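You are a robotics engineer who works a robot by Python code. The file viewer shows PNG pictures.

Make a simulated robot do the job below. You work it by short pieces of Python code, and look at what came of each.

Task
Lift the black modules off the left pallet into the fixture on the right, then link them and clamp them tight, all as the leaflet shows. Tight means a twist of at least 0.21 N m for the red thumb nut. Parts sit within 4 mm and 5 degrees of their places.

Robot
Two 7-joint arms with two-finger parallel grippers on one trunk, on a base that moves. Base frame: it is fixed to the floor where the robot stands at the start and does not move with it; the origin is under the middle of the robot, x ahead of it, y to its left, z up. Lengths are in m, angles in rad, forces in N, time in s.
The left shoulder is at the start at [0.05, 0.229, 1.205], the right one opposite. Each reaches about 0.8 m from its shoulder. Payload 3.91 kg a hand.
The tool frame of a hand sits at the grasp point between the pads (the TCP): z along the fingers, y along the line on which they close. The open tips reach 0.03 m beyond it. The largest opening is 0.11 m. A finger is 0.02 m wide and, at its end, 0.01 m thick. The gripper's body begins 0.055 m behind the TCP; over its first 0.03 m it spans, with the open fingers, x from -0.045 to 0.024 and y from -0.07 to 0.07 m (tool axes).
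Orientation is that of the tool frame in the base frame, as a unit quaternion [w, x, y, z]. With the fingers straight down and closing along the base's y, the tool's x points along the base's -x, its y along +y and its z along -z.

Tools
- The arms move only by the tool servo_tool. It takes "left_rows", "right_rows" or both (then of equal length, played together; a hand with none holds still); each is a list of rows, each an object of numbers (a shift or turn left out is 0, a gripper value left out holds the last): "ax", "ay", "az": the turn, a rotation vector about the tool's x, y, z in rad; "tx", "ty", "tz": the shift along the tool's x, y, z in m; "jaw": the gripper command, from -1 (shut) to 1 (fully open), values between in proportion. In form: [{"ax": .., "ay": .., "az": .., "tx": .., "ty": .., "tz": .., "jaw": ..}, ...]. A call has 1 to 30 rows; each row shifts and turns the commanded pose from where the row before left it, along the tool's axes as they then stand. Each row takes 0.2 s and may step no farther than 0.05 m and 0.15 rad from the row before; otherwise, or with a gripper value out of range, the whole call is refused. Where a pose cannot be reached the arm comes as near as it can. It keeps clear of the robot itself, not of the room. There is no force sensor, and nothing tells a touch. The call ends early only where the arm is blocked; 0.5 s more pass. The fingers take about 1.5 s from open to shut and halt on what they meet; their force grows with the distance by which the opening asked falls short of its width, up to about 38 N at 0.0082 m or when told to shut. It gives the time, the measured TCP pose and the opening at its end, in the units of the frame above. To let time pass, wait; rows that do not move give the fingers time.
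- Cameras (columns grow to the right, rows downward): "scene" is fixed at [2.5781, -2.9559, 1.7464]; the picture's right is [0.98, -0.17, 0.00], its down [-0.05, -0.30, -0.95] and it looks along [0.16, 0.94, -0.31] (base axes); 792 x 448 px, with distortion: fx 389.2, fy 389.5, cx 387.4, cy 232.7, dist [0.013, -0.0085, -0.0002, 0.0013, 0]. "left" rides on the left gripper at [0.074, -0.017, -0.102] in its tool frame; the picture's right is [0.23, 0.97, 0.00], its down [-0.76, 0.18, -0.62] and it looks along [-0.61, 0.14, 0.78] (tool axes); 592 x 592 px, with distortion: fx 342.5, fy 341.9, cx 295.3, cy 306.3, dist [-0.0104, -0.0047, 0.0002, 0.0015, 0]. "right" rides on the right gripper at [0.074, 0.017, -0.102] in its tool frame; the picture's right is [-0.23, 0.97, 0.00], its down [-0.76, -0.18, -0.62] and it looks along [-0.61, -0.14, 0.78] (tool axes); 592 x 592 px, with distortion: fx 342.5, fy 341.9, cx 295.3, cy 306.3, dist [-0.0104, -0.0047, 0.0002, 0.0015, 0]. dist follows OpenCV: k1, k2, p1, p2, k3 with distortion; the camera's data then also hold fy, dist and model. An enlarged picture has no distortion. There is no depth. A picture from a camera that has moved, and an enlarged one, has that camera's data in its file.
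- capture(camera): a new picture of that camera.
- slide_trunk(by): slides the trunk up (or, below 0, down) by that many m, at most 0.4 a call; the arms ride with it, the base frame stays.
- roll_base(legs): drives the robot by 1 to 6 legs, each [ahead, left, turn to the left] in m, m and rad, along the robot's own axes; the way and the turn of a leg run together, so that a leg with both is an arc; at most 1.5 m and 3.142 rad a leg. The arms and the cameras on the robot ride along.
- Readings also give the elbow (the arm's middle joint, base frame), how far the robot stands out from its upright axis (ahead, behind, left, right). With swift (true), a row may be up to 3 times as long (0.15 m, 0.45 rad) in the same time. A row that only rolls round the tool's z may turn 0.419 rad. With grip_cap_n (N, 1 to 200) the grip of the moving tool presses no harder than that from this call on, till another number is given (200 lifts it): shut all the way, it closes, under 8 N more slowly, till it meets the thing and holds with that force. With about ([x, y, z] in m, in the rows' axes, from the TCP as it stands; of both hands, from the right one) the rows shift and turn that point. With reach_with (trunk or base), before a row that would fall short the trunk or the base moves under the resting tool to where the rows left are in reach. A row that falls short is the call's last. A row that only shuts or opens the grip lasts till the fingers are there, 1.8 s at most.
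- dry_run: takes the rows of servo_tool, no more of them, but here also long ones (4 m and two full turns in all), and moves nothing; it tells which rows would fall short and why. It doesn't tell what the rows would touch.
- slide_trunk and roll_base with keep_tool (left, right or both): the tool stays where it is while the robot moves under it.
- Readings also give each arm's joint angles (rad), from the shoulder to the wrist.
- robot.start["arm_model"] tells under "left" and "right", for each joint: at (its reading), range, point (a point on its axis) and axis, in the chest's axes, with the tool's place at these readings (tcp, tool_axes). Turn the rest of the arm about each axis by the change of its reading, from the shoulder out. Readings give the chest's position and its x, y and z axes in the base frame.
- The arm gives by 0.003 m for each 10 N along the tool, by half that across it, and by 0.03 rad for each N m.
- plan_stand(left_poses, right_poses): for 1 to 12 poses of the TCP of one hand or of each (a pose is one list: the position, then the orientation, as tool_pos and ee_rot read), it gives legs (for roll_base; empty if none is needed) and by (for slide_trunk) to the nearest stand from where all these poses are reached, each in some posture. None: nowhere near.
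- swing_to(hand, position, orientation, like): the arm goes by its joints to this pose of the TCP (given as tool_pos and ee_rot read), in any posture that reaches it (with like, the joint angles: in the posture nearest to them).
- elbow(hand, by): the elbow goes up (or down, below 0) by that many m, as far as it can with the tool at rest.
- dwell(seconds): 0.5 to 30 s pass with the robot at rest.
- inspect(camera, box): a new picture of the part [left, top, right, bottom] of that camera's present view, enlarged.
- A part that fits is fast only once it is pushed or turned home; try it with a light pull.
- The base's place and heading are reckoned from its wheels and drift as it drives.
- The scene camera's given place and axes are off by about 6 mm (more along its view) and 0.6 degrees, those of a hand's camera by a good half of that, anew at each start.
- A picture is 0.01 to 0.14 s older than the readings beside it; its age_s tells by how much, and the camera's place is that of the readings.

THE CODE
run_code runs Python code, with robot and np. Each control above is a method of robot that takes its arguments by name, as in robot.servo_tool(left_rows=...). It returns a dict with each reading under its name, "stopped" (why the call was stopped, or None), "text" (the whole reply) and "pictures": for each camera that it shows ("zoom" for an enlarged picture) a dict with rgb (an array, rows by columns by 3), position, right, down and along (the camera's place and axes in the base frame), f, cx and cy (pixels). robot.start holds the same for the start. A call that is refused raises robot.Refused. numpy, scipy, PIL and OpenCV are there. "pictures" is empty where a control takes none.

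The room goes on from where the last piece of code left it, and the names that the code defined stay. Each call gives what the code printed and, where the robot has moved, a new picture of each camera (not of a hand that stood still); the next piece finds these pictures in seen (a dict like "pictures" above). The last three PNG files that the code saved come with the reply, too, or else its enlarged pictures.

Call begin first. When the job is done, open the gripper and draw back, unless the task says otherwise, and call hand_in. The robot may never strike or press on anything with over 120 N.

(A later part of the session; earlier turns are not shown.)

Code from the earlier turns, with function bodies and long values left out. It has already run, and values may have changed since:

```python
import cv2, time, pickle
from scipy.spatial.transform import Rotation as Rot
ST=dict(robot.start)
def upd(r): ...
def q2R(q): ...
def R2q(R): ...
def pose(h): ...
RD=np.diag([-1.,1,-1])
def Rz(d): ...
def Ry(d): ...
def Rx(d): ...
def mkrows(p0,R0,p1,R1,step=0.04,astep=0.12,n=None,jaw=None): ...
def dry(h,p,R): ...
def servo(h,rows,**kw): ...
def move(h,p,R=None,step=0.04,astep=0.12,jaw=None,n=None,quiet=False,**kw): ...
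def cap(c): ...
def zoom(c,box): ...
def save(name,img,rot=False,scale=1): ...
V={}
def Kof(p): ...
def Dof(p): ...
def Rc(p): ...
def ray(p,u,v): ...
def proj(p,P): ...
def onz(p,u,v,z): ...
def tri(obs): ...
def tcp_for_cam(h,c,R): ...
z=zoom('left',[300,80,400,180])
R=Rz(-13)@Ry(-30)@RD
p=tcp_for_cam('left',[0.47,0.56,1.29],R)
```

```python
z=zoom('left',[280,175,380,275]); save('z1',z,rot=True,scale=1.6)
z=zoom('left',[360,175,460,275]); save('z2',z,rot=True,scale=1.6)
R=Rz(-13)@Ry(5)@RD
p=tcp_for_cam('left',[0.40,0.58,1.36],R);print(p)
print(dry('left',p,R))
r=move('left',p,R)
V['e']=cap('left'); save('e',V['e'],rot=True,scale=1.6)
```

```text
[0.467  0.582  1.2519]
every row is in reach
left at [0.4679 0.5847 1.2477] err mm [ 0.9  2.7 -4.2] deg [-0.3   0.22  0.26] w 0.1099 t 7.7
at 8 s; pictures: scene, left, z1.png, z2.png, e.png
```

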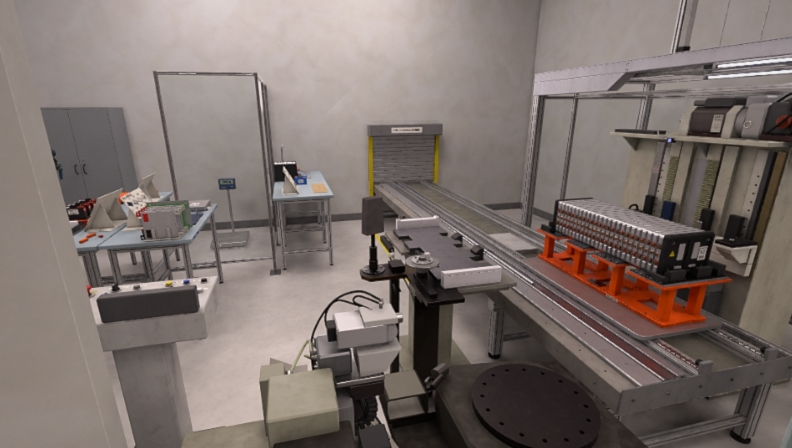

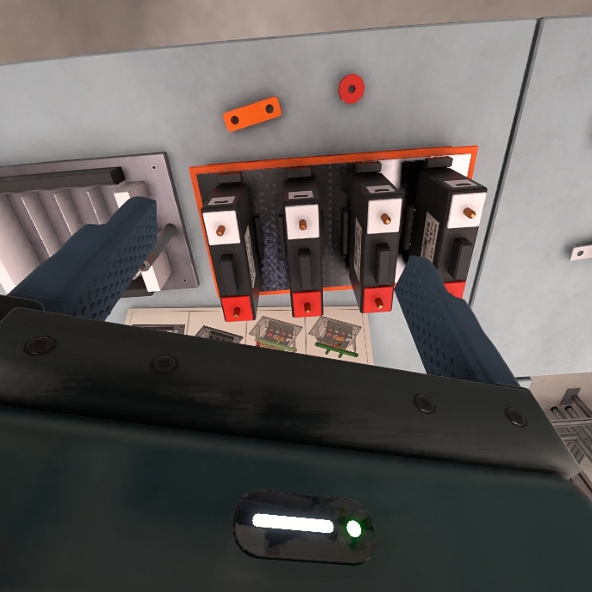

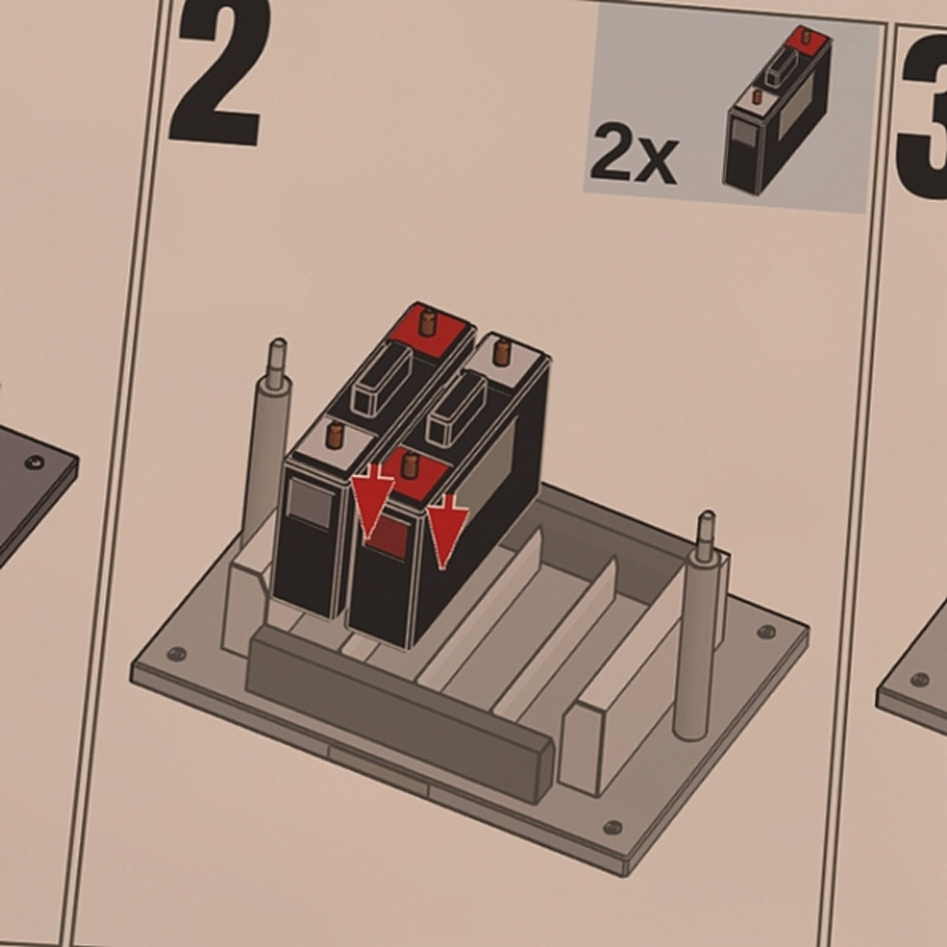

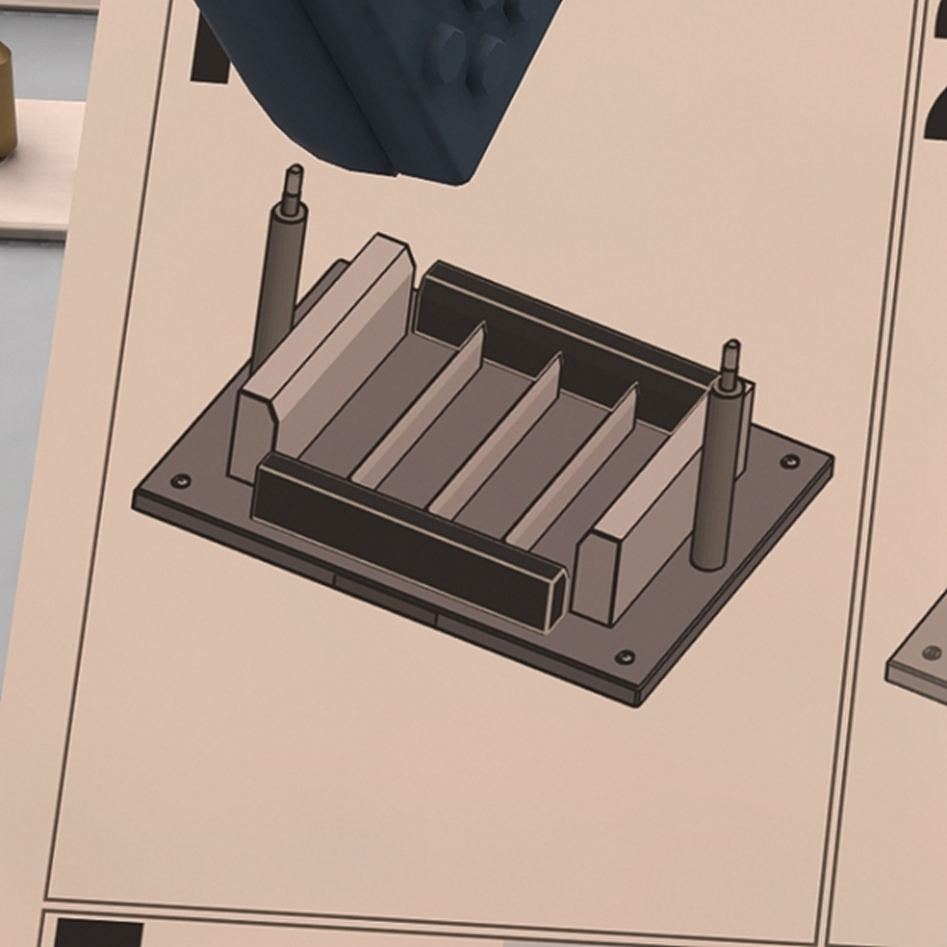

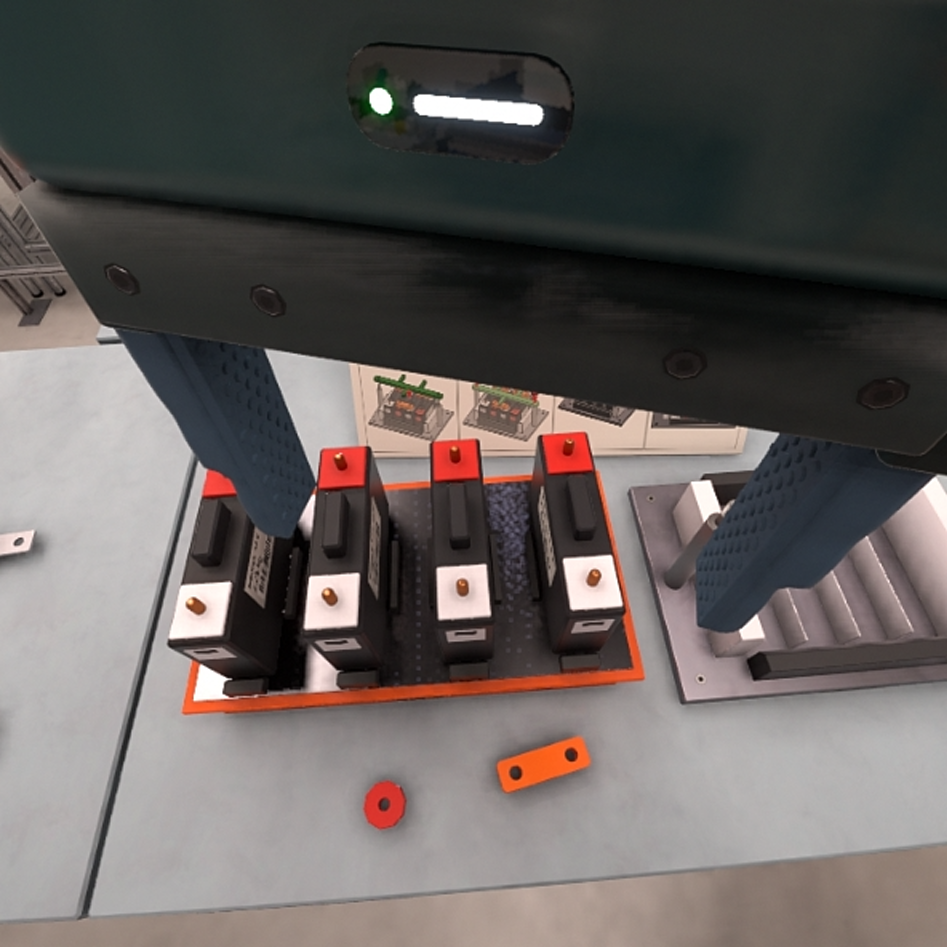

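```python
zt=0.865
print('edge',onz(V['e'],0,65,zt),onz(V['e'],540,18,zt),onz(V['s_right'],205,127,zt),onz(V['s_right'],540,5,zt),onz(V['a'],303,250,zt))
print('legs',onz(V['s_left'],143,84,0),onz(V['s_left'],418,132,0),onz(V['s_right'],277,86,0))
print('linkA',onz(V['e'],252,114,0.88),'nut1',onz(V['e'],351,89,0.876))
print('linkB',onz(V['c'],154,140,0.88),'linkC',onz(V['c'],86,143,0.88),'nut2',onz(V['c'],157,177,0.876))
for i,(u,v) in enumerate([(220,231),(302,225),(386,218),(470,213)]): print(onz(V['e'],u,v,1.05))
print(tri([(V['e'],236.5,313),(V['d'],291,54),(V['c'],444,84)]))
print(tri([(V['e'],307.5,309),(V['d'],405,51),(V['c'],576,80)]))
r=upd(robot.dwell(seconds=0.5)); print(r['text'])
qd=[0,0,1,0]
for nm,P in [('nut2',[0.915,0.14,0.89]),('linkB',[0.86,0.18,0.89]),('fix',[0.6,0.27,1.05]),('mod',[0.58,0.72,1.05])]:
    print(nm,'L',robot.plan_stand(left_poses=[P+qd])['text'])
    print(nm,'R',robot.plan_stand(right_poses=[P+qd])['text'])
```

```text
edge [0.383  0.2418 0.865 ] [0.338  0.8638 0.865 ] [ 0.4055 -0.1045  0.865 ] [0.3751 0.2759 0.865 ] [ 0.9844 -0.0571  0.865 ]
legs [ 0.4653 -0.0759  0.    ] [0.3967 0.8415 0.    ] [ 0.4599 -0.0647  0.    ]
linkA [0.4353 0.5372 0.88  ] nut1 [0.4091 0.6556 0.876 ]
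linkB [0.8345 0.1779 0.88  ] linkC [0.8474 0.0624 0.88  ] nut2 [0.9166 0.1469 0.876 ]
[0.519  0.5177 1.05  ]
[0.5133 0.5939 1.05  ]
[0.5067 0.6706 1.05  ]
[0.5019 0.7469 1.05  ]
(array([0.6397, 0.5187, 1.013 ]), array([2.4, 1.2, 2.4]))
(array([0.6321, 0.6046, 1.0148]), array([1.7, 1.5, 0.6]))
clock: 8.2
left_tool_pos: [0.4682, 0.5846, 1.2477]
left_ee_rot: [-0.045, 0.111, 0.993, 0.002]
left_grip_width: 0.1099
left_joint angles: [-0.885, 2.414, 0.548, 0.38, 2.162, -1.92, -0.757]
left_elbow: [0.2433, 0.4262, 1.3439]
right_tool_pos: [0.4197, -0.0007, 1.2999]
right_ee_rot: [0.215, -0.001, 0.977, 0.0]
right_grip_width: 0.1099
right_joint angles: [2.201, 0.246, -1.433, 1.588, -1.372, 1.752, -1.768]
right_elbow: [0.2957, -0.2868, 1.3892]
trunk travel left (down, up): [-0.425, 0.078]
robot x, y, heading: [-0.0004, -0.0011, -0.001]
stands out: [0.535, 0.295, 0.655, 0.343]
chest position: [-0.0, -0.0001, 1.2044]
chest axes: [[1.0, 0.0, 0.0], [0.0, 1.0, 0.0], [0.0, 0.0, 1.0]]
nut2 L legs: [[0.6, -0.45, 0.0]]
by: 0.0
nut2 R legs: [[0.15, 0.15, 0.0], [0.0, 0.0, 1.047]]
by: -0.1
linkB L legs: [[0.15, 0.075, 0.0], [0.0, 0.0, -1.047]]
by: -0.1
linkB R legs: [[0.15, 0.225, 0.0], [0.0, 0.0, 1.047]]
by: -0.1
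fix L legs: [[0.075, 0.0, 0.0]]
by: 0.0
fix R legs: [[0.15, 0.225, 0.0]]
by: 0.0
mod L legs: [[0.15, 0.225, 0.0]]
by: 0.0
mod R legs: [[0.15, 0.6, 0.0], [0.0, 0.0, 0.262]]
by: 0.0
at 8 s; pictures: scene
```

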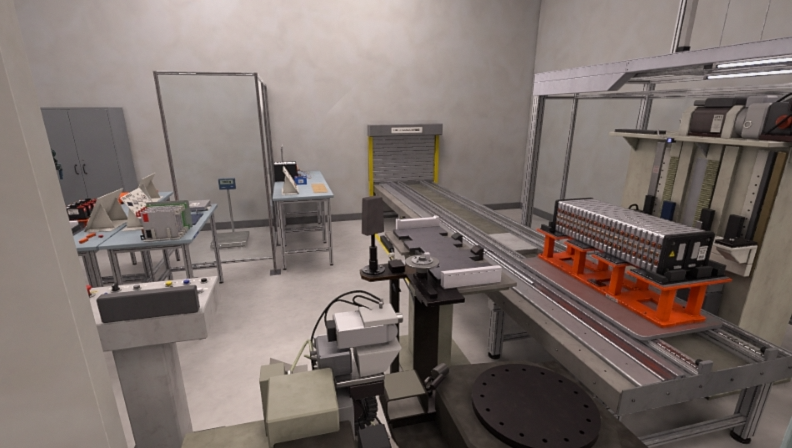

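```python
R=Ry(35)@RD
p=[0.40,-0.22,1.2]
print(dry('right',p,R))
r=move('right',p,R)
V['f']=cap('right'); save('f',V['f'],rot=True,scale=1.6)
```

```text
every row is in reach
right at [ 0.4003 -0.2184  1.2015] err mm [0.3 1.6 1.5] deg [ 0.07  0.02 -0.14] w 0.1099 t 10.5
at 10 s; pictures: scene, right, f.png
```

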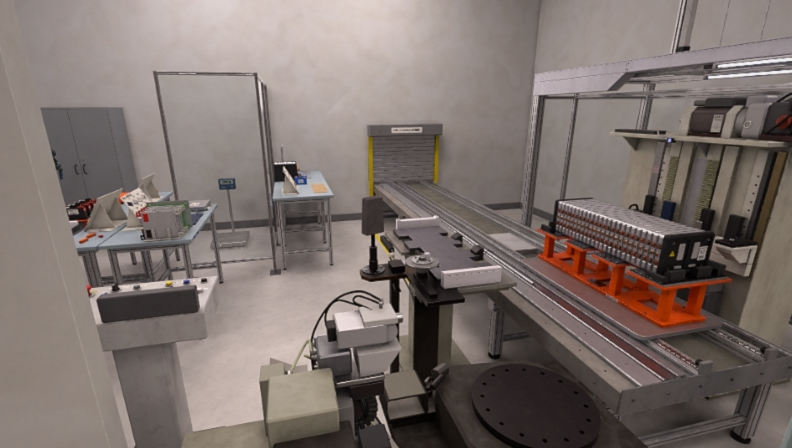

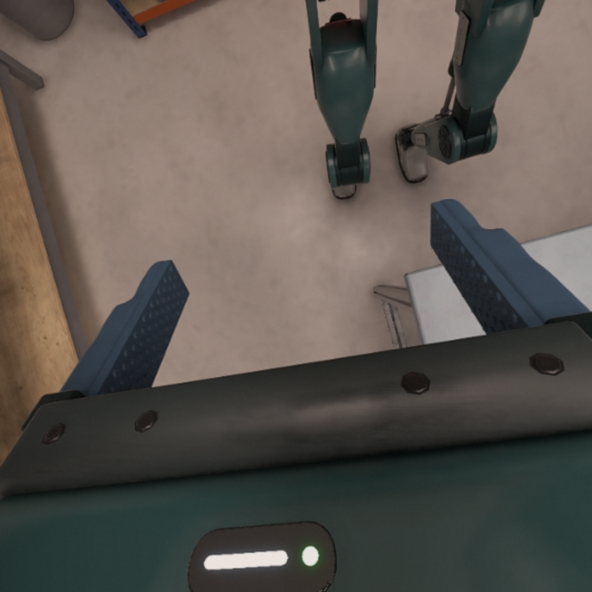

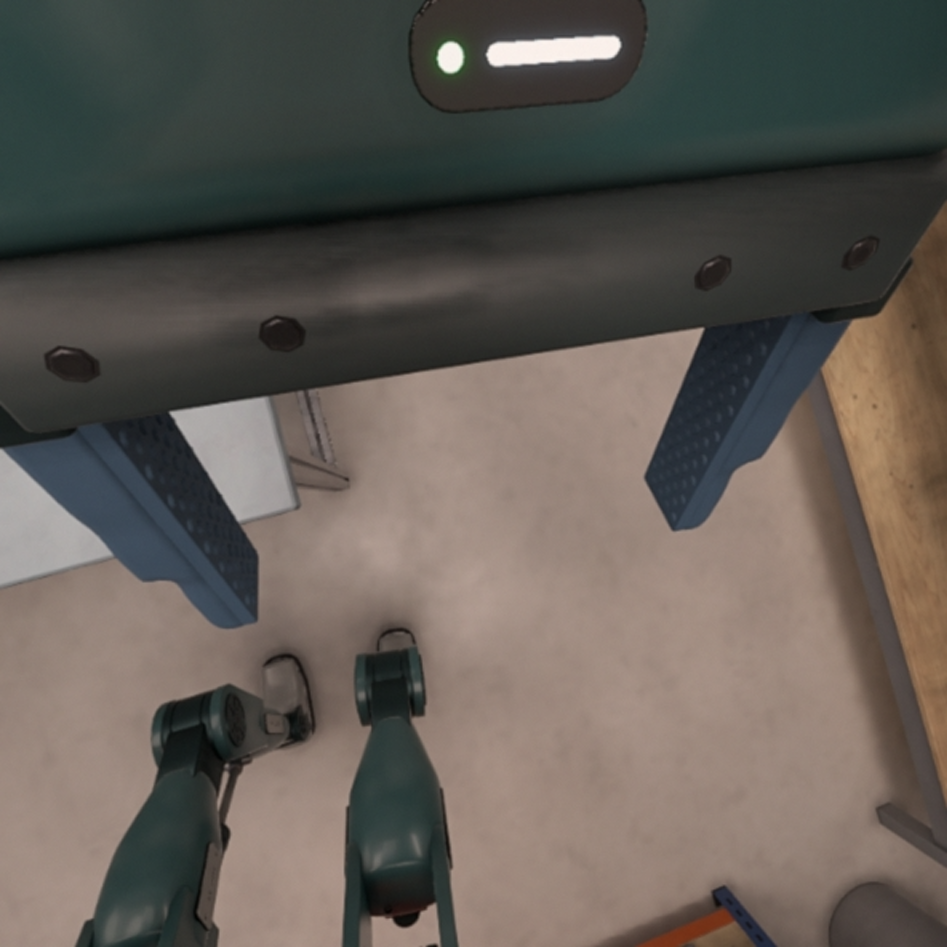

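```python
from scipy.optimize import least_squares
AM=robot.start['arm_model']
def fk(h,q,full=False):
    m=AM[h];R=np.eye(3);t=np.zeros(3);pts=[]
    for i in range(7):
        a=np.array(m['axis'][i]);a=a/np.linalg.norm(a);p=np.array(m['point'][i])
        pts.append(R@p+t)
        Ri=Rot.from_rotvec(a*(q[i]-m['at'][i])).as_matrix()
        t=R@(p-Ri@p)+t;R=R@Ri
    P=R@np.array(m['tcp'])+t;Rt=R@np.array(m['tool_axes']).T
    return (P,Rt,pts) if full else (P,Rt)
def chest(): return np.array(ST['chest position']),np.array(ST['chest axes']).T
def ik(h,p,R,q0,ch=None,w=0.01):
    cp,cR=ch if ch is not None else chest()
    pl=cR.T@(np.array(p)-cp);Rl=cR.T@R;rg=np.array(AM[h]['range'])
    q0=np.clip(q0,rg[:,0]+0.031,rg[:,1]-0.031)
    def f(q):
        P,Rt=fk(h,q);return np.r_[(P-pl)*10,Rot.from_matrix(Rt@Rl.T).as_rotvec()*2,w*(q-q0)]
    s=least_squares(f,q0,bounds=(rg[:,0]+0.03,rg[:,1]-0.03),max_nfev=60)
    return s.x,np.linalg.norm(s.fun[:3])/10,np.linalg.norm(s.fun[3:6])/2
for h in('left','right'):
    P,Rt=fk(h,ST[h+'_joint angles']);print(h,P+chest()[0]-pose(h)[0])
ch=(np.array([0.15,0.30,1.2046]),Rz(4.2))
rng=np.random.default_rng(0)
def sols(h,p,R,ch=None,n=12):
    rg=np.array(AM[h]['range']);out=[]
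    for i in range(n):
        q,e,ea=ik(h,p,R,rng.uniform(rg[:,0],rg[:,1])*0.8,ch,w=0.001)
        if e<0.002 and ea<0.01:
            el=fk(h,q,True)[2][3];out.append((q,el))
    return out
for nm,p in [('m1',[0.57,0.52,1.02]),('m4',[0.555,0.77,1.02]),('fix',[0.60,0.33,1.0])]:
    print(nm)
    for q,el in sols('left',p,Rz(4)@RD,ch,8): print(np.round(q,2),np.round(el,2))
```

```text
left [ 0.0003  0.0002 -0.0003]
right [-0.0002 -0.0002 -0.0003]
m1
[ 1.34  0.8  -1.26  1.9  -1.68  1.75 -2.08] [ 0.28  0.44 -0.05]
[ 1.65  0.82 -1.65  1.9  -1.53  1.53 -2.07] [0.27 0.44 0.02]
m4
[ 1.04  1.25 -0.89  1.66  1.43 -1.75  0.33] [ 0.15  0.52 -0.05]
[ 0.82  1.16 -0.57  1.66  1.31 -1.87  0.31] [ 0.16  0.51 -0.08]
[ 0.89  1.2  -0.69  1.66  1.36 -1.82  0.32] [ 0.16  0.51 -0.07]
[ 0.99  1.24 -0.83  1.66  1.41 -1.77  0.33] [ 0.15  0.52 -0.05]
[ 1.33 -0.28  1.26  1.66  1.79  1.83  1.82] [ 0.35  0.16 -0.07]
fix
[ 1.21  0.17 -1.15  1.55  1.18 -1.89  1.24] [ 0.34  0.26 -0.1 ]
[ 1.13  0.13 -1.05  1.55  1.08 -1.98  1.2 ] [ 0.33  0.25 -0.12]
[ 1.77  0.2  -1.86  1.55  1.77 -1.33  1.29] [0.35 0.27 0.05]
[ 1.58  0.23 -1.63  1.55 -1.56  1.51 -1.83] [0.36 0.28 0.  ]
[ 1.28  0.2  -1.25  1.55  1.27 -1.82  1.27] [ 0.35  0.27 -0.08]
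at 10 s; pictures: none, as the robot has not moved
```

```python
move('right',[0.35,-0.22,1.22],RD)
r=robot.swing_to(hand='left',position=[0.36,0.26,1.22],orientation=R2q(RD),like=[1.4,0.8,-1.3,1.8,1.5,-1.6,0.9]);upd(r)
print(r['text'])
r=upd(robot.roll_base(legs=[[0.0,0.30,0.0],[0.14,0,0.073]]))
print(r['text'])
```

```text
right at [ 0.349  -0.2217  1.2153] err mm [-1.  -1.7 -4.7] deg [ 0.   -0.34 -0.11] w 0.1099 t 12.0
clock: 17.7
left_tool_pos: [0.3599, 0.2603, 1.2203]
left_ee_rot: [-0.002, 0.001, 1.0, -0.001]
left_grip_width: 0.1099
left_joint angles: [1.925, 1.028, -1.293, 1.963, 1.998, -2.018, 1.056]
left_elbow: [0.2129, 0.4846, 1.2741]
right_tool_pos: [0.3498, -0.2203, 1.2162]
right_ee_rot: [0.002, 0.0, 1.0, 0.0]
right_grip_width: 0.1099
right_joint angles: [2.503, 0.916, -1.986, 2.011, -0.941, 1.67, -2.133]
right_elbow: [0.1777, -0.4664, 1.3657]
trunk travel left (down, up): [-0.425, 0.078]
robot x, y, heading: [-0.0004, -0.0011, -0.001]
stands out: [0.407, 0.295, 0.552, 0.532]
chest position: [0.0002, -0.0002, 1.2063]
chest axes: [[1.0, 0.0, 0.0], [0.0, 1.0, 0.0], [0.0, 0.0, 1.0]]
clock: 22.0
left_tool_pos: [0.48, 0.5798, 1.2195]
left_ee_rot: [-0.001, -0.028, 1.0, -0.002]
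left_grip_width: 0.1099
left_joint angles: [1.923, 1.028, -1.293, 1.963, 1.998, -2.018, 1.056]
left_elbow: [0.3227, 0.7945, 1.2741]
right_tool_pos: [0.5002, 0.0984, 1.2175]
right_ee_rot: [0.002, -0.031, 1.0, 0.0]
right_grip_width: 0.1099
right_joint angles: [2.503, 0.916, -1.986, 2.011, -0.941, 1.67, -2.131]
right_elbow: [0.3434, -0.1552, 1.3602]
trunk travel left (down, up): [-0.427, 0.076]
robot x, y, heading: [0.1391, 0.295, 0.064]
stands out: [0.407, 0.295, 0.552, 0.532]
chest position: [0.1387, 0.2972, 1.2055]
chest axes: [[0.9981, 0.0622, -0.0007], [-0.0622, 0.9981, -0.0001], [0.0007, 0.0001, 1.0]]
at 22 s; pictures: scene, right, left
```

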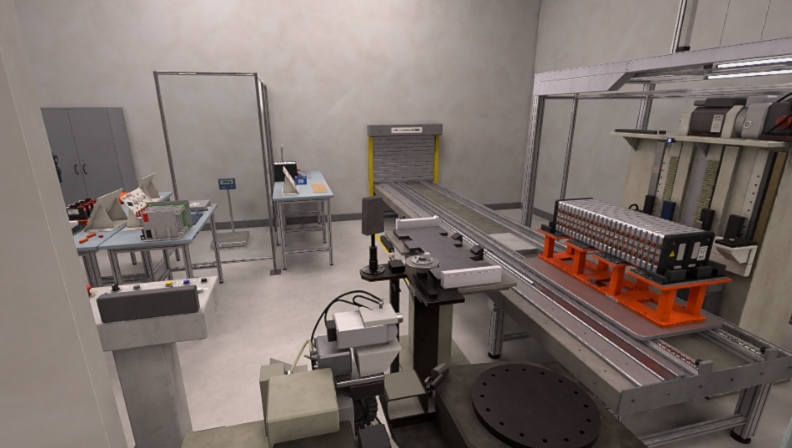

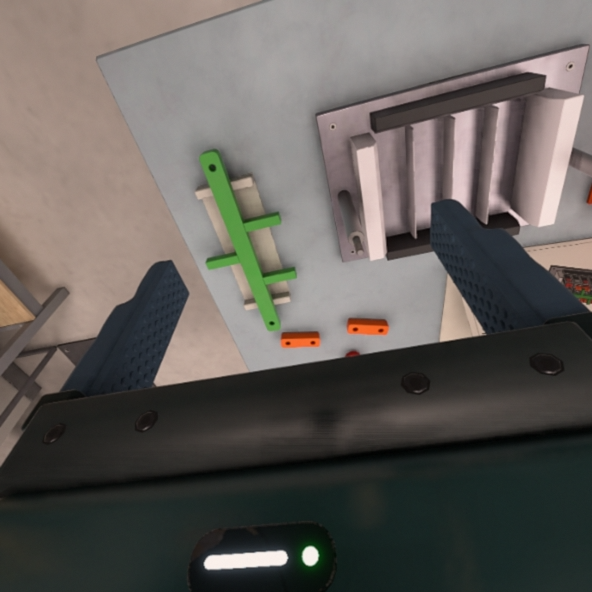

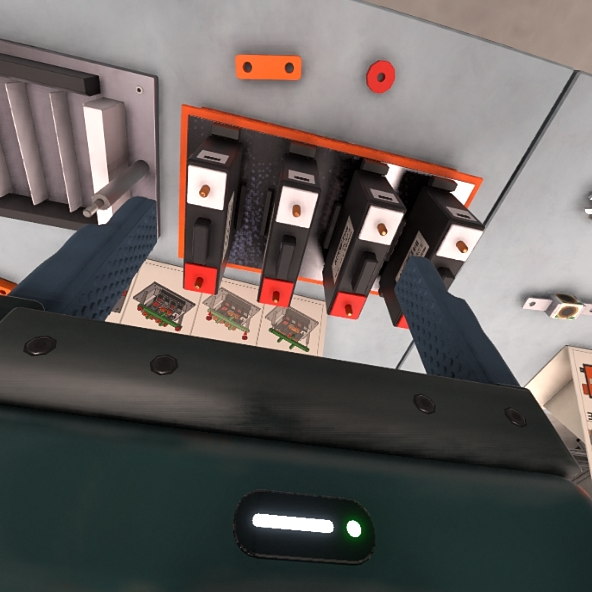

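```python
z=zoom('left',[225,20,325,120]);print({k:v for k,v in z.items() if k!='rgb'},z['rgb'].shape)
p=cap('left');print({k:v for k,v in p.items() if k!='rgb'})
print(pose('left')[0],ST['left_ee_rot'])
for i in range(3):
    r=servo('left',[{}]);print(pose('left')[0],ST['left_ee_rot'],ST['clock'],ST['chest position'])
for i in range(2):
    r=servo('left',[{'tx':-0.03},{'tx':-0.03}]);print('mv',pose('left')[0],ST['left_ee_rot'],ST['clock'],ST['chest position'])
    r=upd(robot.dwell(seconds=0.5));print('dw',pose('left')[0],ST['left_ee_rot'],ST['clock'])
    r=servo('left',[{}]);print('z ',pose('left')[0],ST['left_ee_rot'],ST['clock'])
    r=servo('left',[{'tx':0.03},{'tx':0.03}]);print('mv',pose('left')[0],ST['left_ee_rot'],ST['clock'],ST['chest position'])
    r=upd(robot.dwell(seconds=0.5));print('dw',pose('left')[0],ST['left_ee_rot'],ST['clock'])
    r=servo('left',[{}]);print('z ',pose('left')[0],ST['left_ee_rot'],ST['clock'])
print(ST['left_joint angles'])
```

```text
{'position': array([0.4082, 0.5597, 1.3218]), 'right': array([-0.282 ,  0.9595, -0.003 ]), 'down': array([0.7505, 0.2226, 0.6222]), 'along': array([ 0.5977,  0.1732, -0.7829]), 'f': 1969.8, 'cx': 416.3, 'cy': 1669.1, 'age_s': 0.112} (592, 592, 3)
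{'position': array([0.4082, 0.5597, 1.3218]), 'right': array([-0.282 ,  0.9595, -0.003 ]), 'down': array([0.7505, 0.2226, 0.6222]), 'along': array([ 0.5977,  0.1732, -0.7829]), 'f': 342.5, 'cx': 295.3, 'cy': 306.3, 'fy': 341.9, 'dist': array([-0.0104, -0.0047,  0.0002,  0.0015,  0.    ]), 'model': 'radial', 'age_s': 0.112}
[0.48   0.5798 1.2195] [-0.001, -0.028, 1.0, -0.002]
[0.48   0.5798 1.2197] [-0.001, -0.028, 1.0, -0.003] 22.4 [0.1388, 0.2972, 1.2055]
[0.4799 0.5798 1.2198] [-0.001, -0.028, 1.0, -0.003] 22.7 [0.1387, 0.2971, 1.2056]
[0.4799 0.5798 1.2198] [-0.001, -0.028, 1.0, -0.003] 23.0 [0.1387, 0.2971, 1.2055]
mv [0.5408 0.5844 1.2185] [-0.001, -0.028, 1.0, -0.003] 24.0 [0.1385, 0.2973, 1.2056]
dw [0.5408 0.5842 1.2185] [-0.001, -0.028, 1.0, -0.003] 24.5
z  [0.5408 0.5842 1.2185] [-0.001, -0.028, 1.0, -0.003] 24.8
mv [0.4784 0.5784 1.2218] [0.001, -0.029, 1.0, -0.001] 25.7 [0.1387, 0.2963, 1.2074]
dw [0.4786 0.5788 1.2216] [-0.002, -0.028, 1.0, -0.001] 26.2
z  [0.4786 0.5789 1.2216] [-0.001, -0.028, 1.0, -0.001] 26.4
mv [0.5377 0.5821 1.2193] [-0.001, -0.028, 1.0, -0.001] 27.4 [0.1384, 0.2964, 1.2074]
dw [0.5377 0.5821 1.2194] [-0.002, -0.028, 1.0, -0.001] 27.9
z  [0.5376 0.5821 1.2195] [-0.002, -0.028, 1.0, -0.001] 28.2
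mv [0.4778 0.5789 1.2203] [0.002, -0.029, 1.0, -0.001] 29.1 [0.1372, 0.297, 1.2071]
dw [0.4781 0.5789 1.2203] [-0.001, -0.029, 1.0, -0.001] 29.6
z  [0.4781 0.579  1.2203] [-0.001, -0.029, 1.0, -0.002] 29.8
[2.14, 1.051, -1.553, 1.97, 2.054, -1.916, 1.005]
at 30 s; pictures: scene, 050_zoom.png
```

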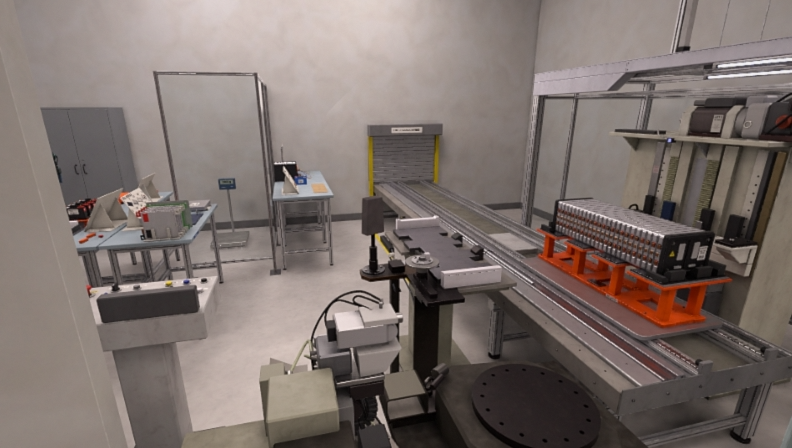

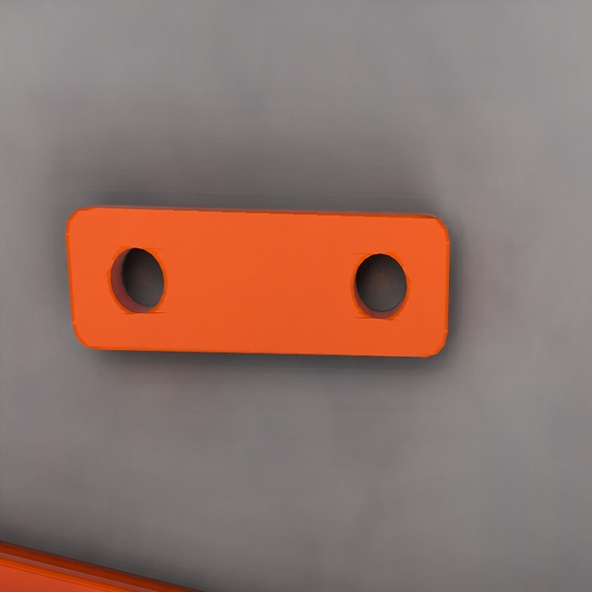

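```python
CAMROT={}
for h in('left','right'):
    s=-1 if h=='left' else 1
    # nominal camera axes in tool frame, refined from the start data
    p=robot.start['pictures'][h]
    CAMROT[h]=q2R(robot.start[h+'_ee_rot']).T@Rc(p)
    print(h,CAMROT[h].T, q2R(robot.start[h+'_ee_rot']).T@(p['position']-np.array(robot.start[h+'_tool_pos'])))
def goto(h,p,R=None,tol=0.0005,atol=0.25,it=4,step=0.04,astep=0.12,quiet=False,**kw):
    p=np.array(p,float)
    if R is None: R=pose(h)[1]
    r=move(h,p,R,step,astep,quiet=True,**kw)
    k=0
    while k<it and not r['stopped']:
        r=servo(h,[{}])
        p1,R1=pose(h);e=np.linalg.norm(p1-p);ea=np.degrees(Rot.from_matrix(R1@R.T).magnitude())
        if e<tol and ea<atol: break
        if e>0.012 or ea>3: print('FAR OFF',r['text'][-400:]);break
        r=move(h,p,R,n=1,quiet=True);k+=1
    p1,R1=pose(h)
    if not quiet: print(h,'at',p1,'err mm',np.round((p1-p)*1000,1),'deg',np.round(np.degrees(Rot.from_matrix(R1@R.T).as_rotvec()),2),'w',ST[h+'_grip_width'],'it',k,'t',ST['clock'],'q',np.round(ST[h+'_joint angles'],2))
    return r
def shot(h,name=None):
    p=cap(h);p['h']=h;p['tp'],p['tR']=pose(h)
    if name: V[name]=p
    return p
def zshot(h,box):
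    p=zoom(h,box);p['h']=h;p['tp'],p['tR']=pose(h);return p
goto('left',[0.50,0.60,1.17],Rz(0)@RD)
p=shot('left','L0');print(p['tR'].T@Rc(p),p['tR'].T@(p['position']-p['tp']))
for y in (60,120,180,-60,-120): print(y,dry('left',[0.5,0.6,1.17],Rz(y*0.99)@RD))
```

```text
left [[ 0.2246  0.9745 -0.0003]
 [-0.7634  0.1758 -0.6216]
 [-0.6057  0.1398  0.7833]] [ 0.0742 -0.0179 -0.1017]
right [[-0.2281  0.9736 -0.0006]
 [-0.7613 -0.1787 -0.6232]
 [-0.6069 -0.1417  0.782 ]] [ 0.072   0.0182 -0.1018]
left at [0.5002 0.5989 1.1705] err mm [ 0.2 -1.1  0.5] deg [0.34 0.   0.11] w 0.1099 it 4 t 34.0 q [ 2.02  1.1  -1.59  1.98  1.92 -1.84  0.86]
[[ 0.2275 -0.7632 -0.6048]
 [ 0.9738  0.1778  0.1419]
 [-0.0008 -0.6213  0.7836]] [ 0.0738 -0.0155 -0.101 ]
60 every row is in reach
120 every row is in reach
180 left hand would fall short: row 17, 18, 19, 20, 21 (row 17: joint 3, 7 at its end (1 is at the shoulder); short by 0.002 m and 0.122 rad; another posture of the arm reaches the last pose; with reach_with the robot looks for a place from which the rows are in reach)
-60 every row is in reach
-120 every row is in reach
at 34 s; pictures: scene, left
```

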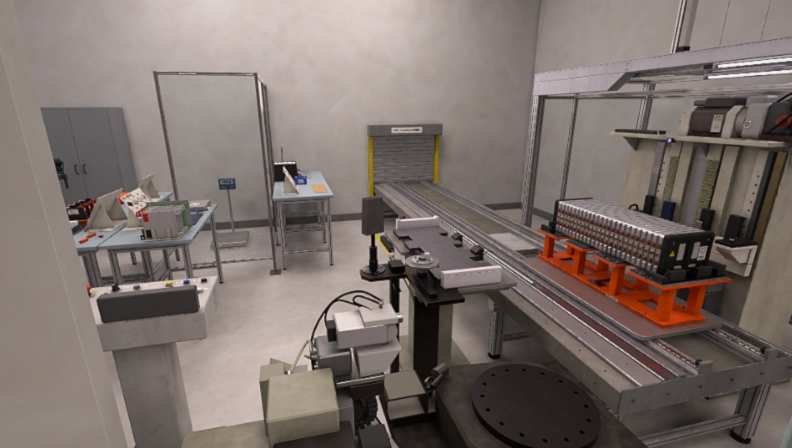

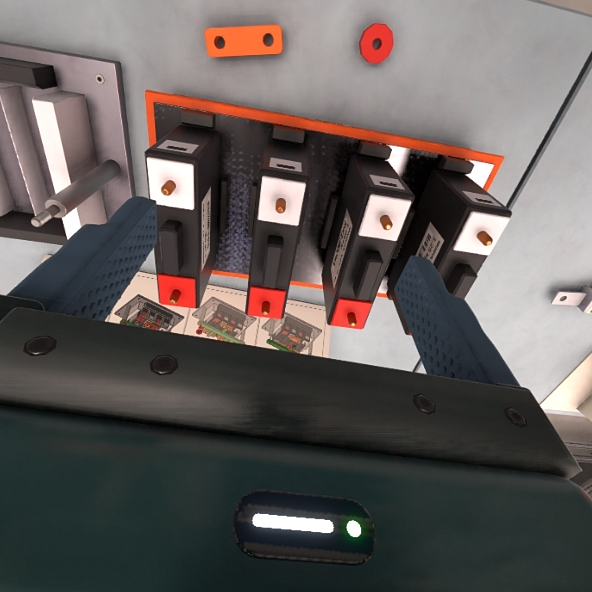

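```python
def cam_in_tool(h):
    s=1 if h=='left' else -1
    return None
def fkpose(h):
    cp,cR=chest();P,Rt=fk(h,ST[h+'_joint angles']);return cp+cR@P,cR@Rt
def redcen(img):
    f=img.astype(float);m=((f[...,0]>150)&(f[...,1]<90)&(f[...,2]<90)).astype(np.uint8)
    cs,_=cv2.findContours(m,cv2.RETR_EXTERNAL,cv2.CHAIN_APPROX_NONE);c=max(cs,key=cv2.contourArea);M=cv2.moments(c)
    return np.array([M['m10']/M['m00'],M['m01']/M['m00']])
log=[]
for i,(ax,s) in enumerate([(None,0),('tx',1),('tx',-1),('ty',1),('ty',-1),('tz',-1),('tx',1),('tx',1),('ty',1),('ty',1)]):
    if ax:
        servo('left',[{ax:0.03*s}]);servo('left',[{ax:-0.03*s},{}])
    upd(robot.dwell(seconds=0.5))
    z=zshot('left',[325,0,425,100]);c=redcen(z['rgb'])
    o,d=ray(z,*c);P=o+d*(0.876-o[2])/d[2]
    log.append((c,z['tp'],z['position'],fkpose('left')[0],P))
    print(ax,s,'px',np.round(c,1),'tool',z['tp'],'cam',z['position'],'fk',fkpose('left')[0],'nut',P[:2],'along',z['along'],'chest',ST['chest position'])
save('z1',z)
```

```text
None 0 px [295.4 256.7] tool [0.5002 0.5989 1.1706] cam [0.4264 0.5826 1.2714] fk [0.4997 0.5992 1.1705] nut [0.4132 0.6576] along [ 0.6046  0.148  -0.7827] chest [0.1371, 0.297, 1.2071]
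tx 1 px [292.5 253.6] tool [0.5    0.5994 1.1705] cam [0.4266 0.5828 1.2689] fk [0.5003 0.6003 1.1675] nut [0.414  0.6563] along [ 0.606   0.1467 -0.7818] chest [0.1374, 0.2967, 1.2017]
tx -1 px [294.6 241.9] tool [0.5022 0.5996 1.1701] cam [0.4282 0.5837 1.2707] fk [0.5021 0.6001 1.1693] nut [0.4142 0.6574] along [ 0.6062  0.1471 -0.7817] chest [0.1374, 0.2967, 1.2017]
ty 1 px [286.5 250.5] tool [0.5012 0.6014 1.1714] cam [0.4267 0.583  1.2723] fk [0.4999 0.6016 1.1721] nut [0.4136 0.656 ] along [ 0.6055  0.1458 -0.7824] chest [0.1366, 0.2974, 1.2081]
ty -1 px [295.9 255.4] tool [0.5015 0.5998 1.1706] cam [0.426  0.5817 1.2717] fk [0.4996 0.5997 1.1713] nut [0.4132 0.657 ] along [ 0.6056  0.1483 -0.7818] chest [0.1366, 0.2974, 1.2081]
tz -1 px [282.  247.7] tool [0.5005 0.6026 1.1698] cam [0.426  0.585  1.2707] fk [0.5001 0.6029 1.1709] nut [0.4129 0.6576] along [ 0.6057  0.1471 -0.7819] chest [0.1366, 0.2975, 1.2081]
tx 1 px [283.9 243.6] tool [0.5013 0.602  1.1699] cam [0.428  0.5845 1.2691] fk [0.5006 0.6028 1.1697] nut [0.4144 0.6571] along [ 0.6059  0.1473 -0.7818] chest [0.1366, 0.2974, 1.2081]
tx 1 px [294.4 240.8] tool [0.5014 0.6004 1.1686] cam [0.4276 0.5833 1.2715] fk [0.5027 0.5997 1.1702] nut [0.4137 0.657 ] along [ 0.6067  0.1479 -0.781 ] chest [0.1379, 0.2961, 1.2054]
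ty 1 px [288.9 244.6] tool [0.5006 0.5998 1.171 ] cam [0.4287 0.5842 1.2709] fk [0.502  0.6004 1.171 ] nut [0.4155 0.6568] along [ 0.6068  0.1461 -0.7814] chest [0.1379, 0.2962, 1.2054]
ty 1 px [289.3 256.9] tool [0.5007 0.5995 1.1707] cam [0.4273 0.5834 1.2725] fk [0.5004 0.5995 1.1713] nut [0.4149 0.6579] along [ 0.6056  0.1484 -0.7817] chest [0.1379, 0.2961, 1.2055]
at 52 s; pictures: scene, z1.png
```

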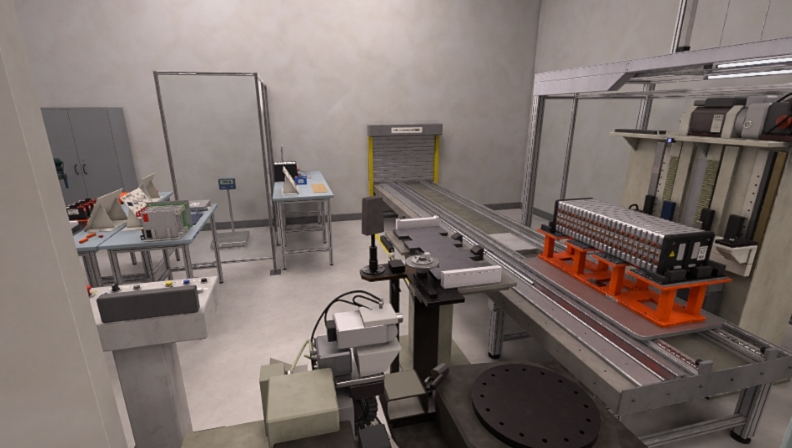

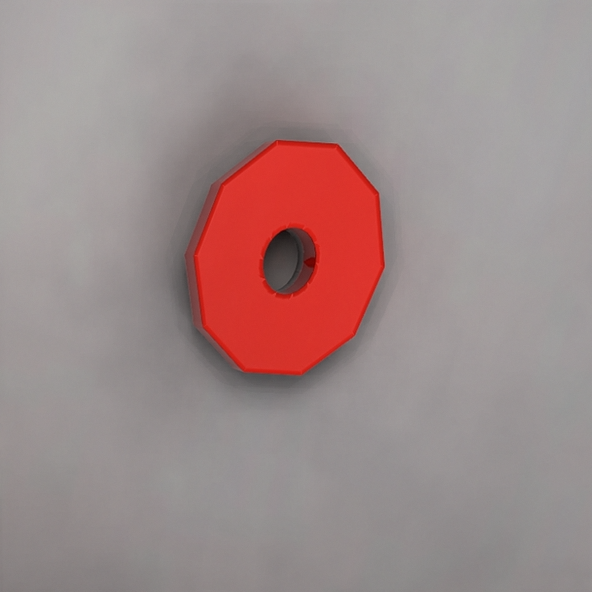

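```python
CAL=[]
def calshot(h):
    upd(robot.dwell(seconds=0.5))
    p=shot(h);p['fk']=fkpose(h);CAL.append(p);return p
def look(h,target,yaw,tilt,dist,roll=0):
    # tool pose such that the target lies about 18 deg off the tool axis in the camera's free field
    R=Rz(yaw)@Ry(tilt)@Rx(roll)@RD
    s=1 if h=='left' else -1
    d=R@np.array([-np.sin(np.radians(20)),0.08*s,np.cos(np.radians(20))]);d/=np.linalg.norm(d)
    return tcp_for_cam(h,np.array(target)-d*dist,R),R
def safe_move(h,p,R,**kw):
    t=dry(h,p,R)
    if 'every row is in reach' not in t: print('skip',np.round(p,3),t[:160]);return False
    move(h,p,R,**kw);return True
T=[0.58,0.58,0.97]
for yaw,tilt,dist,roll,dT in [(0,0,0.33,0,(0,0,0)),(0,15,0.36,0,(0,0,0)),(0,-15,0.40,0,(0.1,-0.1,0)),(30,0,0.35,10,(0,0,0)),(60,10,0.33,0,(0,0,0)),(90,15,0.34,0,(0,-0.05,0)),(45,10,0.34,-15,(0,-0.05,0)),(0,10,0.32,15,(0,-0.05,0)),(-30,5,0.33,0,(0,-0.1,0)),(-60,10,0.33,0,(0,-0.1,0)),(-90,10,0.33,0,(0,-0.1,0)),(-120,15,0.34,0,(-0.03,-0.1,0)),(-150,20,0.34,0,(-0.03,-0.1,0)),(-178,20,0.34,0,(-0.03,-0.1,0)),(-135,20,0.34,0,(0,-0.2,0)),(-90,15,0.33,0,(0,-0.25,0)),(-45,10,0.33,0,(0,-0.25,0)),(0,5,0.33,0,(0,-0.25,0))]:
    p,R=look('left',np.array(T)+dT,yaw,tilt,dist,roll)
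    if p[2]<1.15: p[2]=1.15
    if safe_move('left',p,R,quiet=True):
        calshot('left');print(yaw,tilt,np.round(p,3),np.round(ST['left_joint angles'],2))
def sheet(ps,name,w=4,sc=0.6):
    ims=[cv2.resize(p['rgb'][:400],None,fx=sc,fy=sc,interpolation=cv2.INTER_AREA) for p in ps]
    while len(ims)%w: ims.append(np.zeros_like(ims[0]))
    save(name,np.vstack([np.hstack(ims[i:i+w]) for i in range(0,len(ims),w)]))
sheet(CAL,'sheet')
```

```text
0 0 [0.541 0.571 1.177] [ 2.01  0.95 -1.62  1.83  1.91 -1.8   0.84]
0 15 [0.594 0.568 1.21 ] [ 2.08  0.65 -1.78  1.32  2.09 -1.98  0.64]
0 -15 [0.549 0.465 1.217] [ 2.26  0.7  -1.75  1.9   1.92 -1.55  1.12]
30 0 [0.566 0.514 1.191] [ 2.21  0.62 -1.91  1.64  2.05 -1.77  1.4 ]
60 10 [0.587 0.574 1.181] [ 2.18  0.82 -1.94  1.54  2.14 -1.66  1.67]
90 15 [0.59  0.546 1.19 ] [ 2.22  0.83 -1.96  1.6   2.2  -1.52  2.21]
45 10 [0.544 0.56  1.186] [ 2.23  1.04 -1.87  1.84  2.14 -1.49  1.53]
0 10 [0.578 0.471 1.162] [ 2.09  0.43 -1.88  1.51  2.03 -1.84  0.92]
-30 5 [0.558 0.482 1.18 ] [ 2.08  0.63 -1.74  1.69  2.03 -1.75  0.46]
-60 10 [0.571 0.477 1.181] [ 2.07  0.55 -1.74  1.61  1.98 -1.82 -0.07]
-90 10 [0.571 0.482 1.181] [ 2.05  0.58 -1.69  1.68  1.9  -1.82 -0.54]
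-120 15 [0.533 0.472 1.19 ] [ 2.14  0.61 -1.69  1.9   1.87 -1.79 -0.91]
-150 20 [0.515 0.471 1.188] [ 2.14  0.7  -1.62  2.09  1.77 -1.72 -1.32]
-178 20 [0.515 0.489 1.188] [ 2.08  0.87 -1.55  2.17  1.74 -1.62 -1.86]
-135 20 [0.548 0.363 1.188] [ 2.12  0.26 -1.65  1.73  1.81 -1.75 -1.01]
-90 15 [0.571 0.314 1.18 ] [ 2.08  0.04 -1.73  1.35  2.   -1.81 -0.37]
-45 10 [0.572 0.325 1.181] [ 2.1   0.1  -1.8   1.32  2.18 -1.73  0.3 ]
0 5 [0.56  0.321 1.18 ] [ 2.2   0.18 -1.88  1.47  2.28 -1.52  1.09]
at 89 s; pictures: scene, left, sheet.png
```

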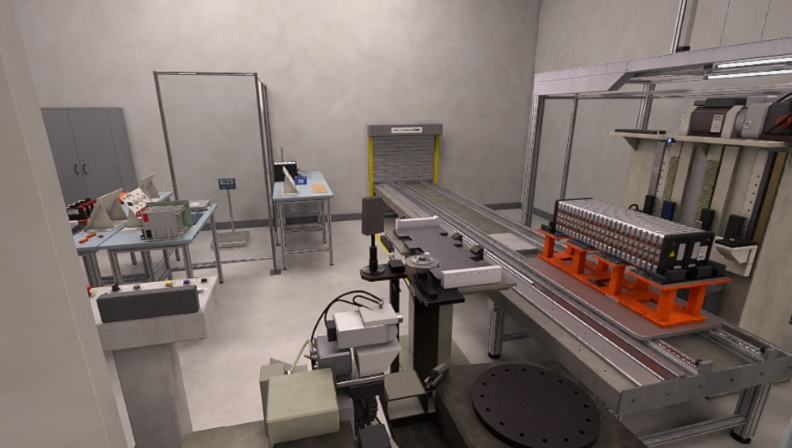

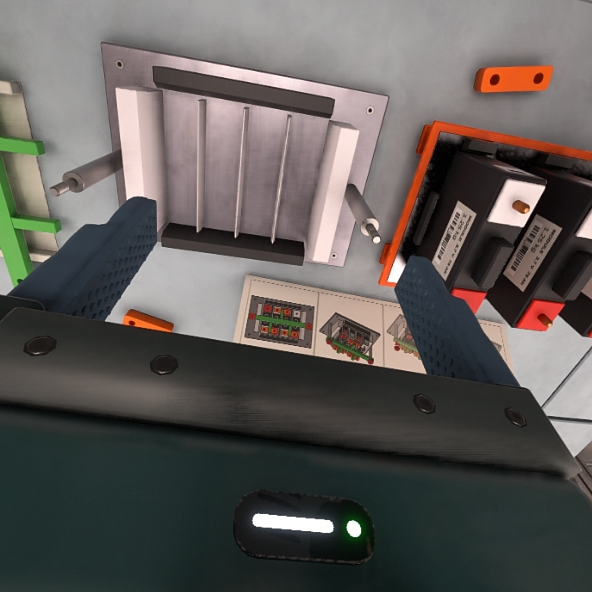

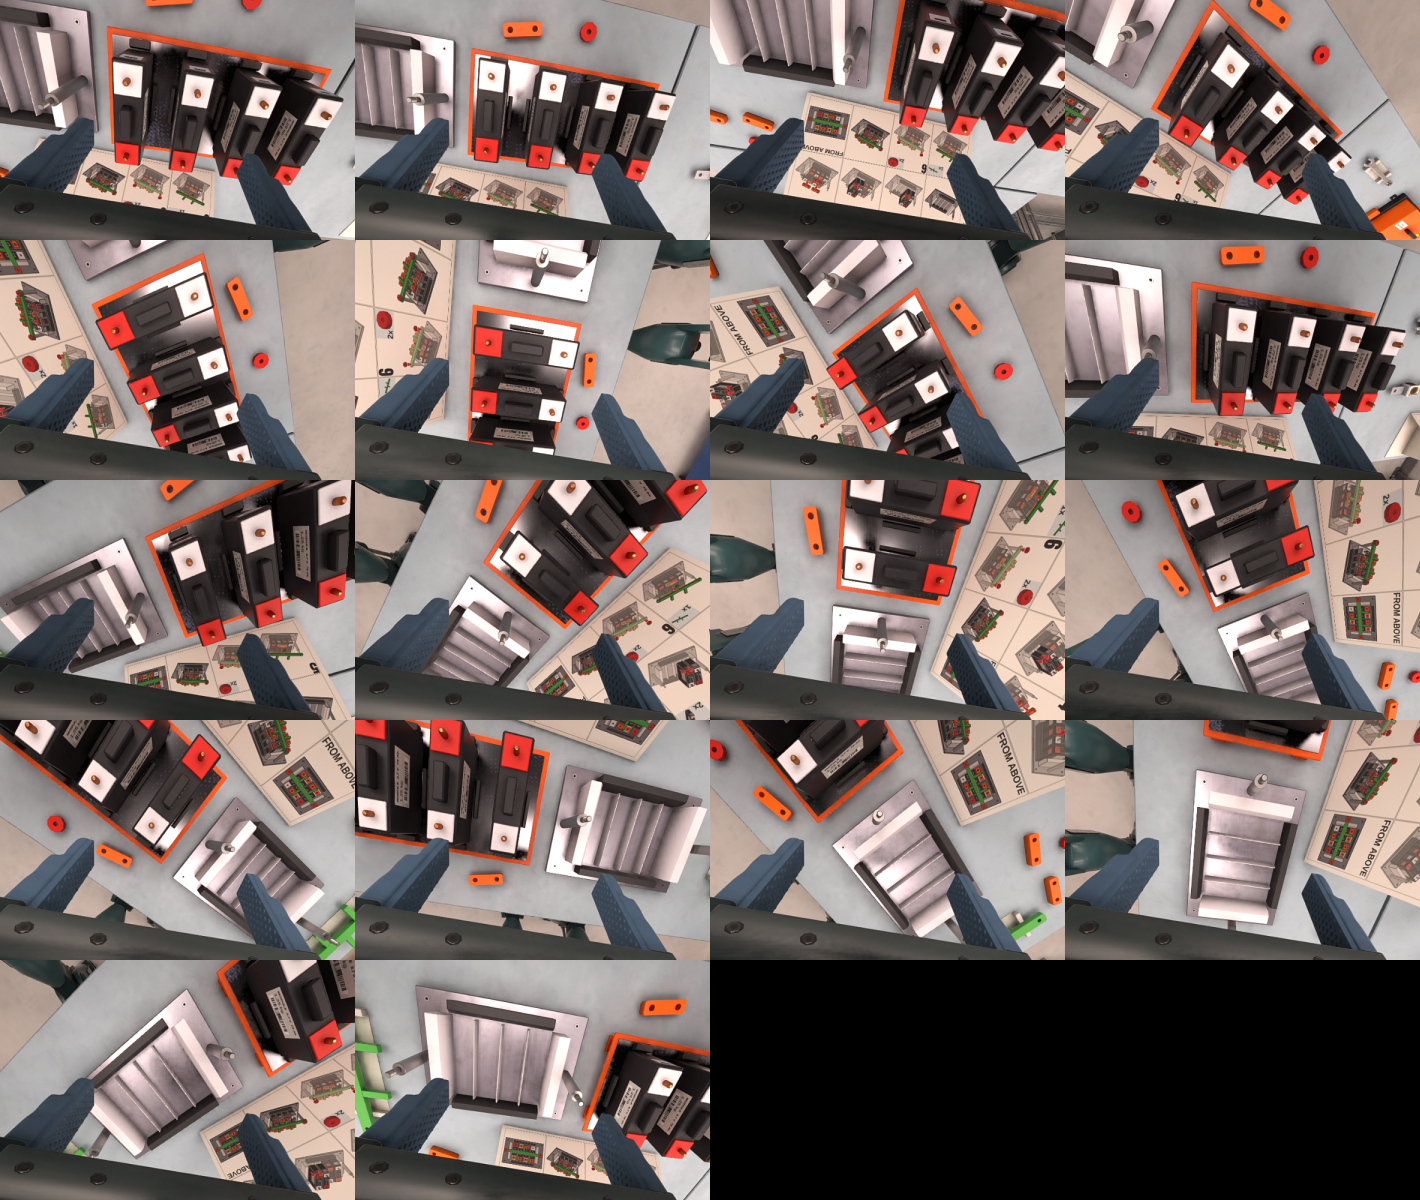

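```python
move('left',[0.50,0.68,1.2],RD)
T=[0.62,0.26,0.92]
for yaw,tilt,dist,roll,dT in [(0,0,0.38,0,(0,-0.1,0)),(0,-15,0.42,0,(0.1,0,0)),(0,10,0.36,0,(0,0,0)),(-30,0,0.38,-10,(0,-0.1,0)),(-60,10,0.38,0,(0,-0.1,0)),(-40,10,0.38,15,(0,-0.05,0)),(0,0,0.38,15,(0,0.05,0)),(30,0,0.38,0,(0,0.05,0)),(60,5,0.38,0,(0,0.05,0)),(90,10,0.38,0,(0,0,0)),(120,15,0.38,0,(0,0,0)),(150,20,0.38,0,(0,0,0)),(178,20,0.38,0,(0,-0.05,0)),(135,20,0.38,0,(0,-0.15,0)),(90,10,0.38,0,(0,-0.15,0)),(45,0,0.38,0,(0.05,-0.15,0)),(0,-10,0.38,0,(0.1,-0.15,0))]:
    p,R=look('right',np.array(T)+dT,yaw,tilt,dist,roll)
    if p[2]<1.15: p[2]=1.15
    if safe_move('right',p,R,quiet=True):
        calshot('right');print(yaw,tilt,np.round(p,3),np.round(ST['right_joint angles'],2))
sheet([c for c in CAL if c['h']=='right'],'sheet')
```

```text
left at [0.4972 0.6789 1.201 ] err mm [-2.8 -1.1  1. ] deg [-0.23  0.11  0.23] w 0.1099 t 91.7
0 0 [0.564 0.173 1.174] [ 2.31  0.63 -2.    1.82 -1.    1.49 -2.05]
0 -15 [0.578 0.276 1.184] [ 2.33  0.35 -1.95  1.75 -1.13  1.33 -1.83]
0 10 [0.613 0.272 1.16 ] [ 2.11  0.26 -1.94  1.32 -0.87  1.6  -2.13]
-30 0 [0.6   0.237 1.168] [ 2.26  0.26 -2.09  1.44 -0.88  1.58 -1.61]
-60 10 [0.626 0.176 1.18 ] [ 2.3   0.54 -2.15  1.5  -0.78  1.44 -1.31]
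-40 10 [0.577 0.177 1.175] [ 2.36  0.76 -2.09  1.84 -0.88  1.23 -1.47]
0 0 [0.564 0.257 1.169] [ 2.23  0.56 -1.93  1.8  -0.92  1.24 -1.99]
30 0 [0.565 0.294 1.174] [ 2.2   0.3  -1.87  1.6  -0.97  1.48 -2.42]
60 5 [0.592 0.288 1.178] [ 2.11  0.24 -1.81  1.43 -1.03  1.65 -3.01]
skip [0.607 0.249 1.18 ] right hand would fall short: row 2, 3, 4 (row 2: joint 6, 7 at its end (1 is at the shoulder); short by 0.011 m and 0.122 rad; another posture of the arm reache
skip [0.602 0.264 1.18 ] right hand would fall short: row 2, 3, 4, 5, 6, 7, 8 (row 2: joint 6, 7 at its end (1 is at the shoulder); short by 0.004 m and 0.14 rad; another posture of the
skip [0.583 0.266 1.178] right hand would fall short: row 2, 3, 4, 5, 6, 7, 8, 9, 10, 11 (row 2: joint 6, 7 at its end (1 is at the shoulder); short by 0.002 m and 0.14 rad; another pos
skip [0.585 0.198 1.178] right hand would fall short: row 2, 3, 4, 5, 6, 7, 8, 9, 10, 11, 12, 13, 14 (row 2: joint 6, 7 at its end (1 is at the shoulder); short by 0.007 m and 0.157 rad
skip [0.586 0.125 1.178] right hand would fall short: row 2, 3, 4, 5, 6, 7, 8, 9 (row 2: joint 6, 7 at its end (1 is at the shoulder); short by 0.017 m and 0.14 rad; another posture of 
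skip [0.607 0.099 1.18 ] right hand would fall short: row 1, 2, 3, 4 (row 1: joint 6, 7 at its end (1 is at the shoulder); short by 0.011 m and 0.035 rad; another posture of the arm rea
45 0 [0.621 0.08  1.174] [ 1.66  0.8  -1.19  1.62 -1.48  2.01 -3.01]
0 -10 [0.621 0.123 1.16 ] [ 1.8   0.8  -1.41  1.78 -1.5   1.77 -2.09]
at 114 s; pictures: scene, right, left, sheet.png
```

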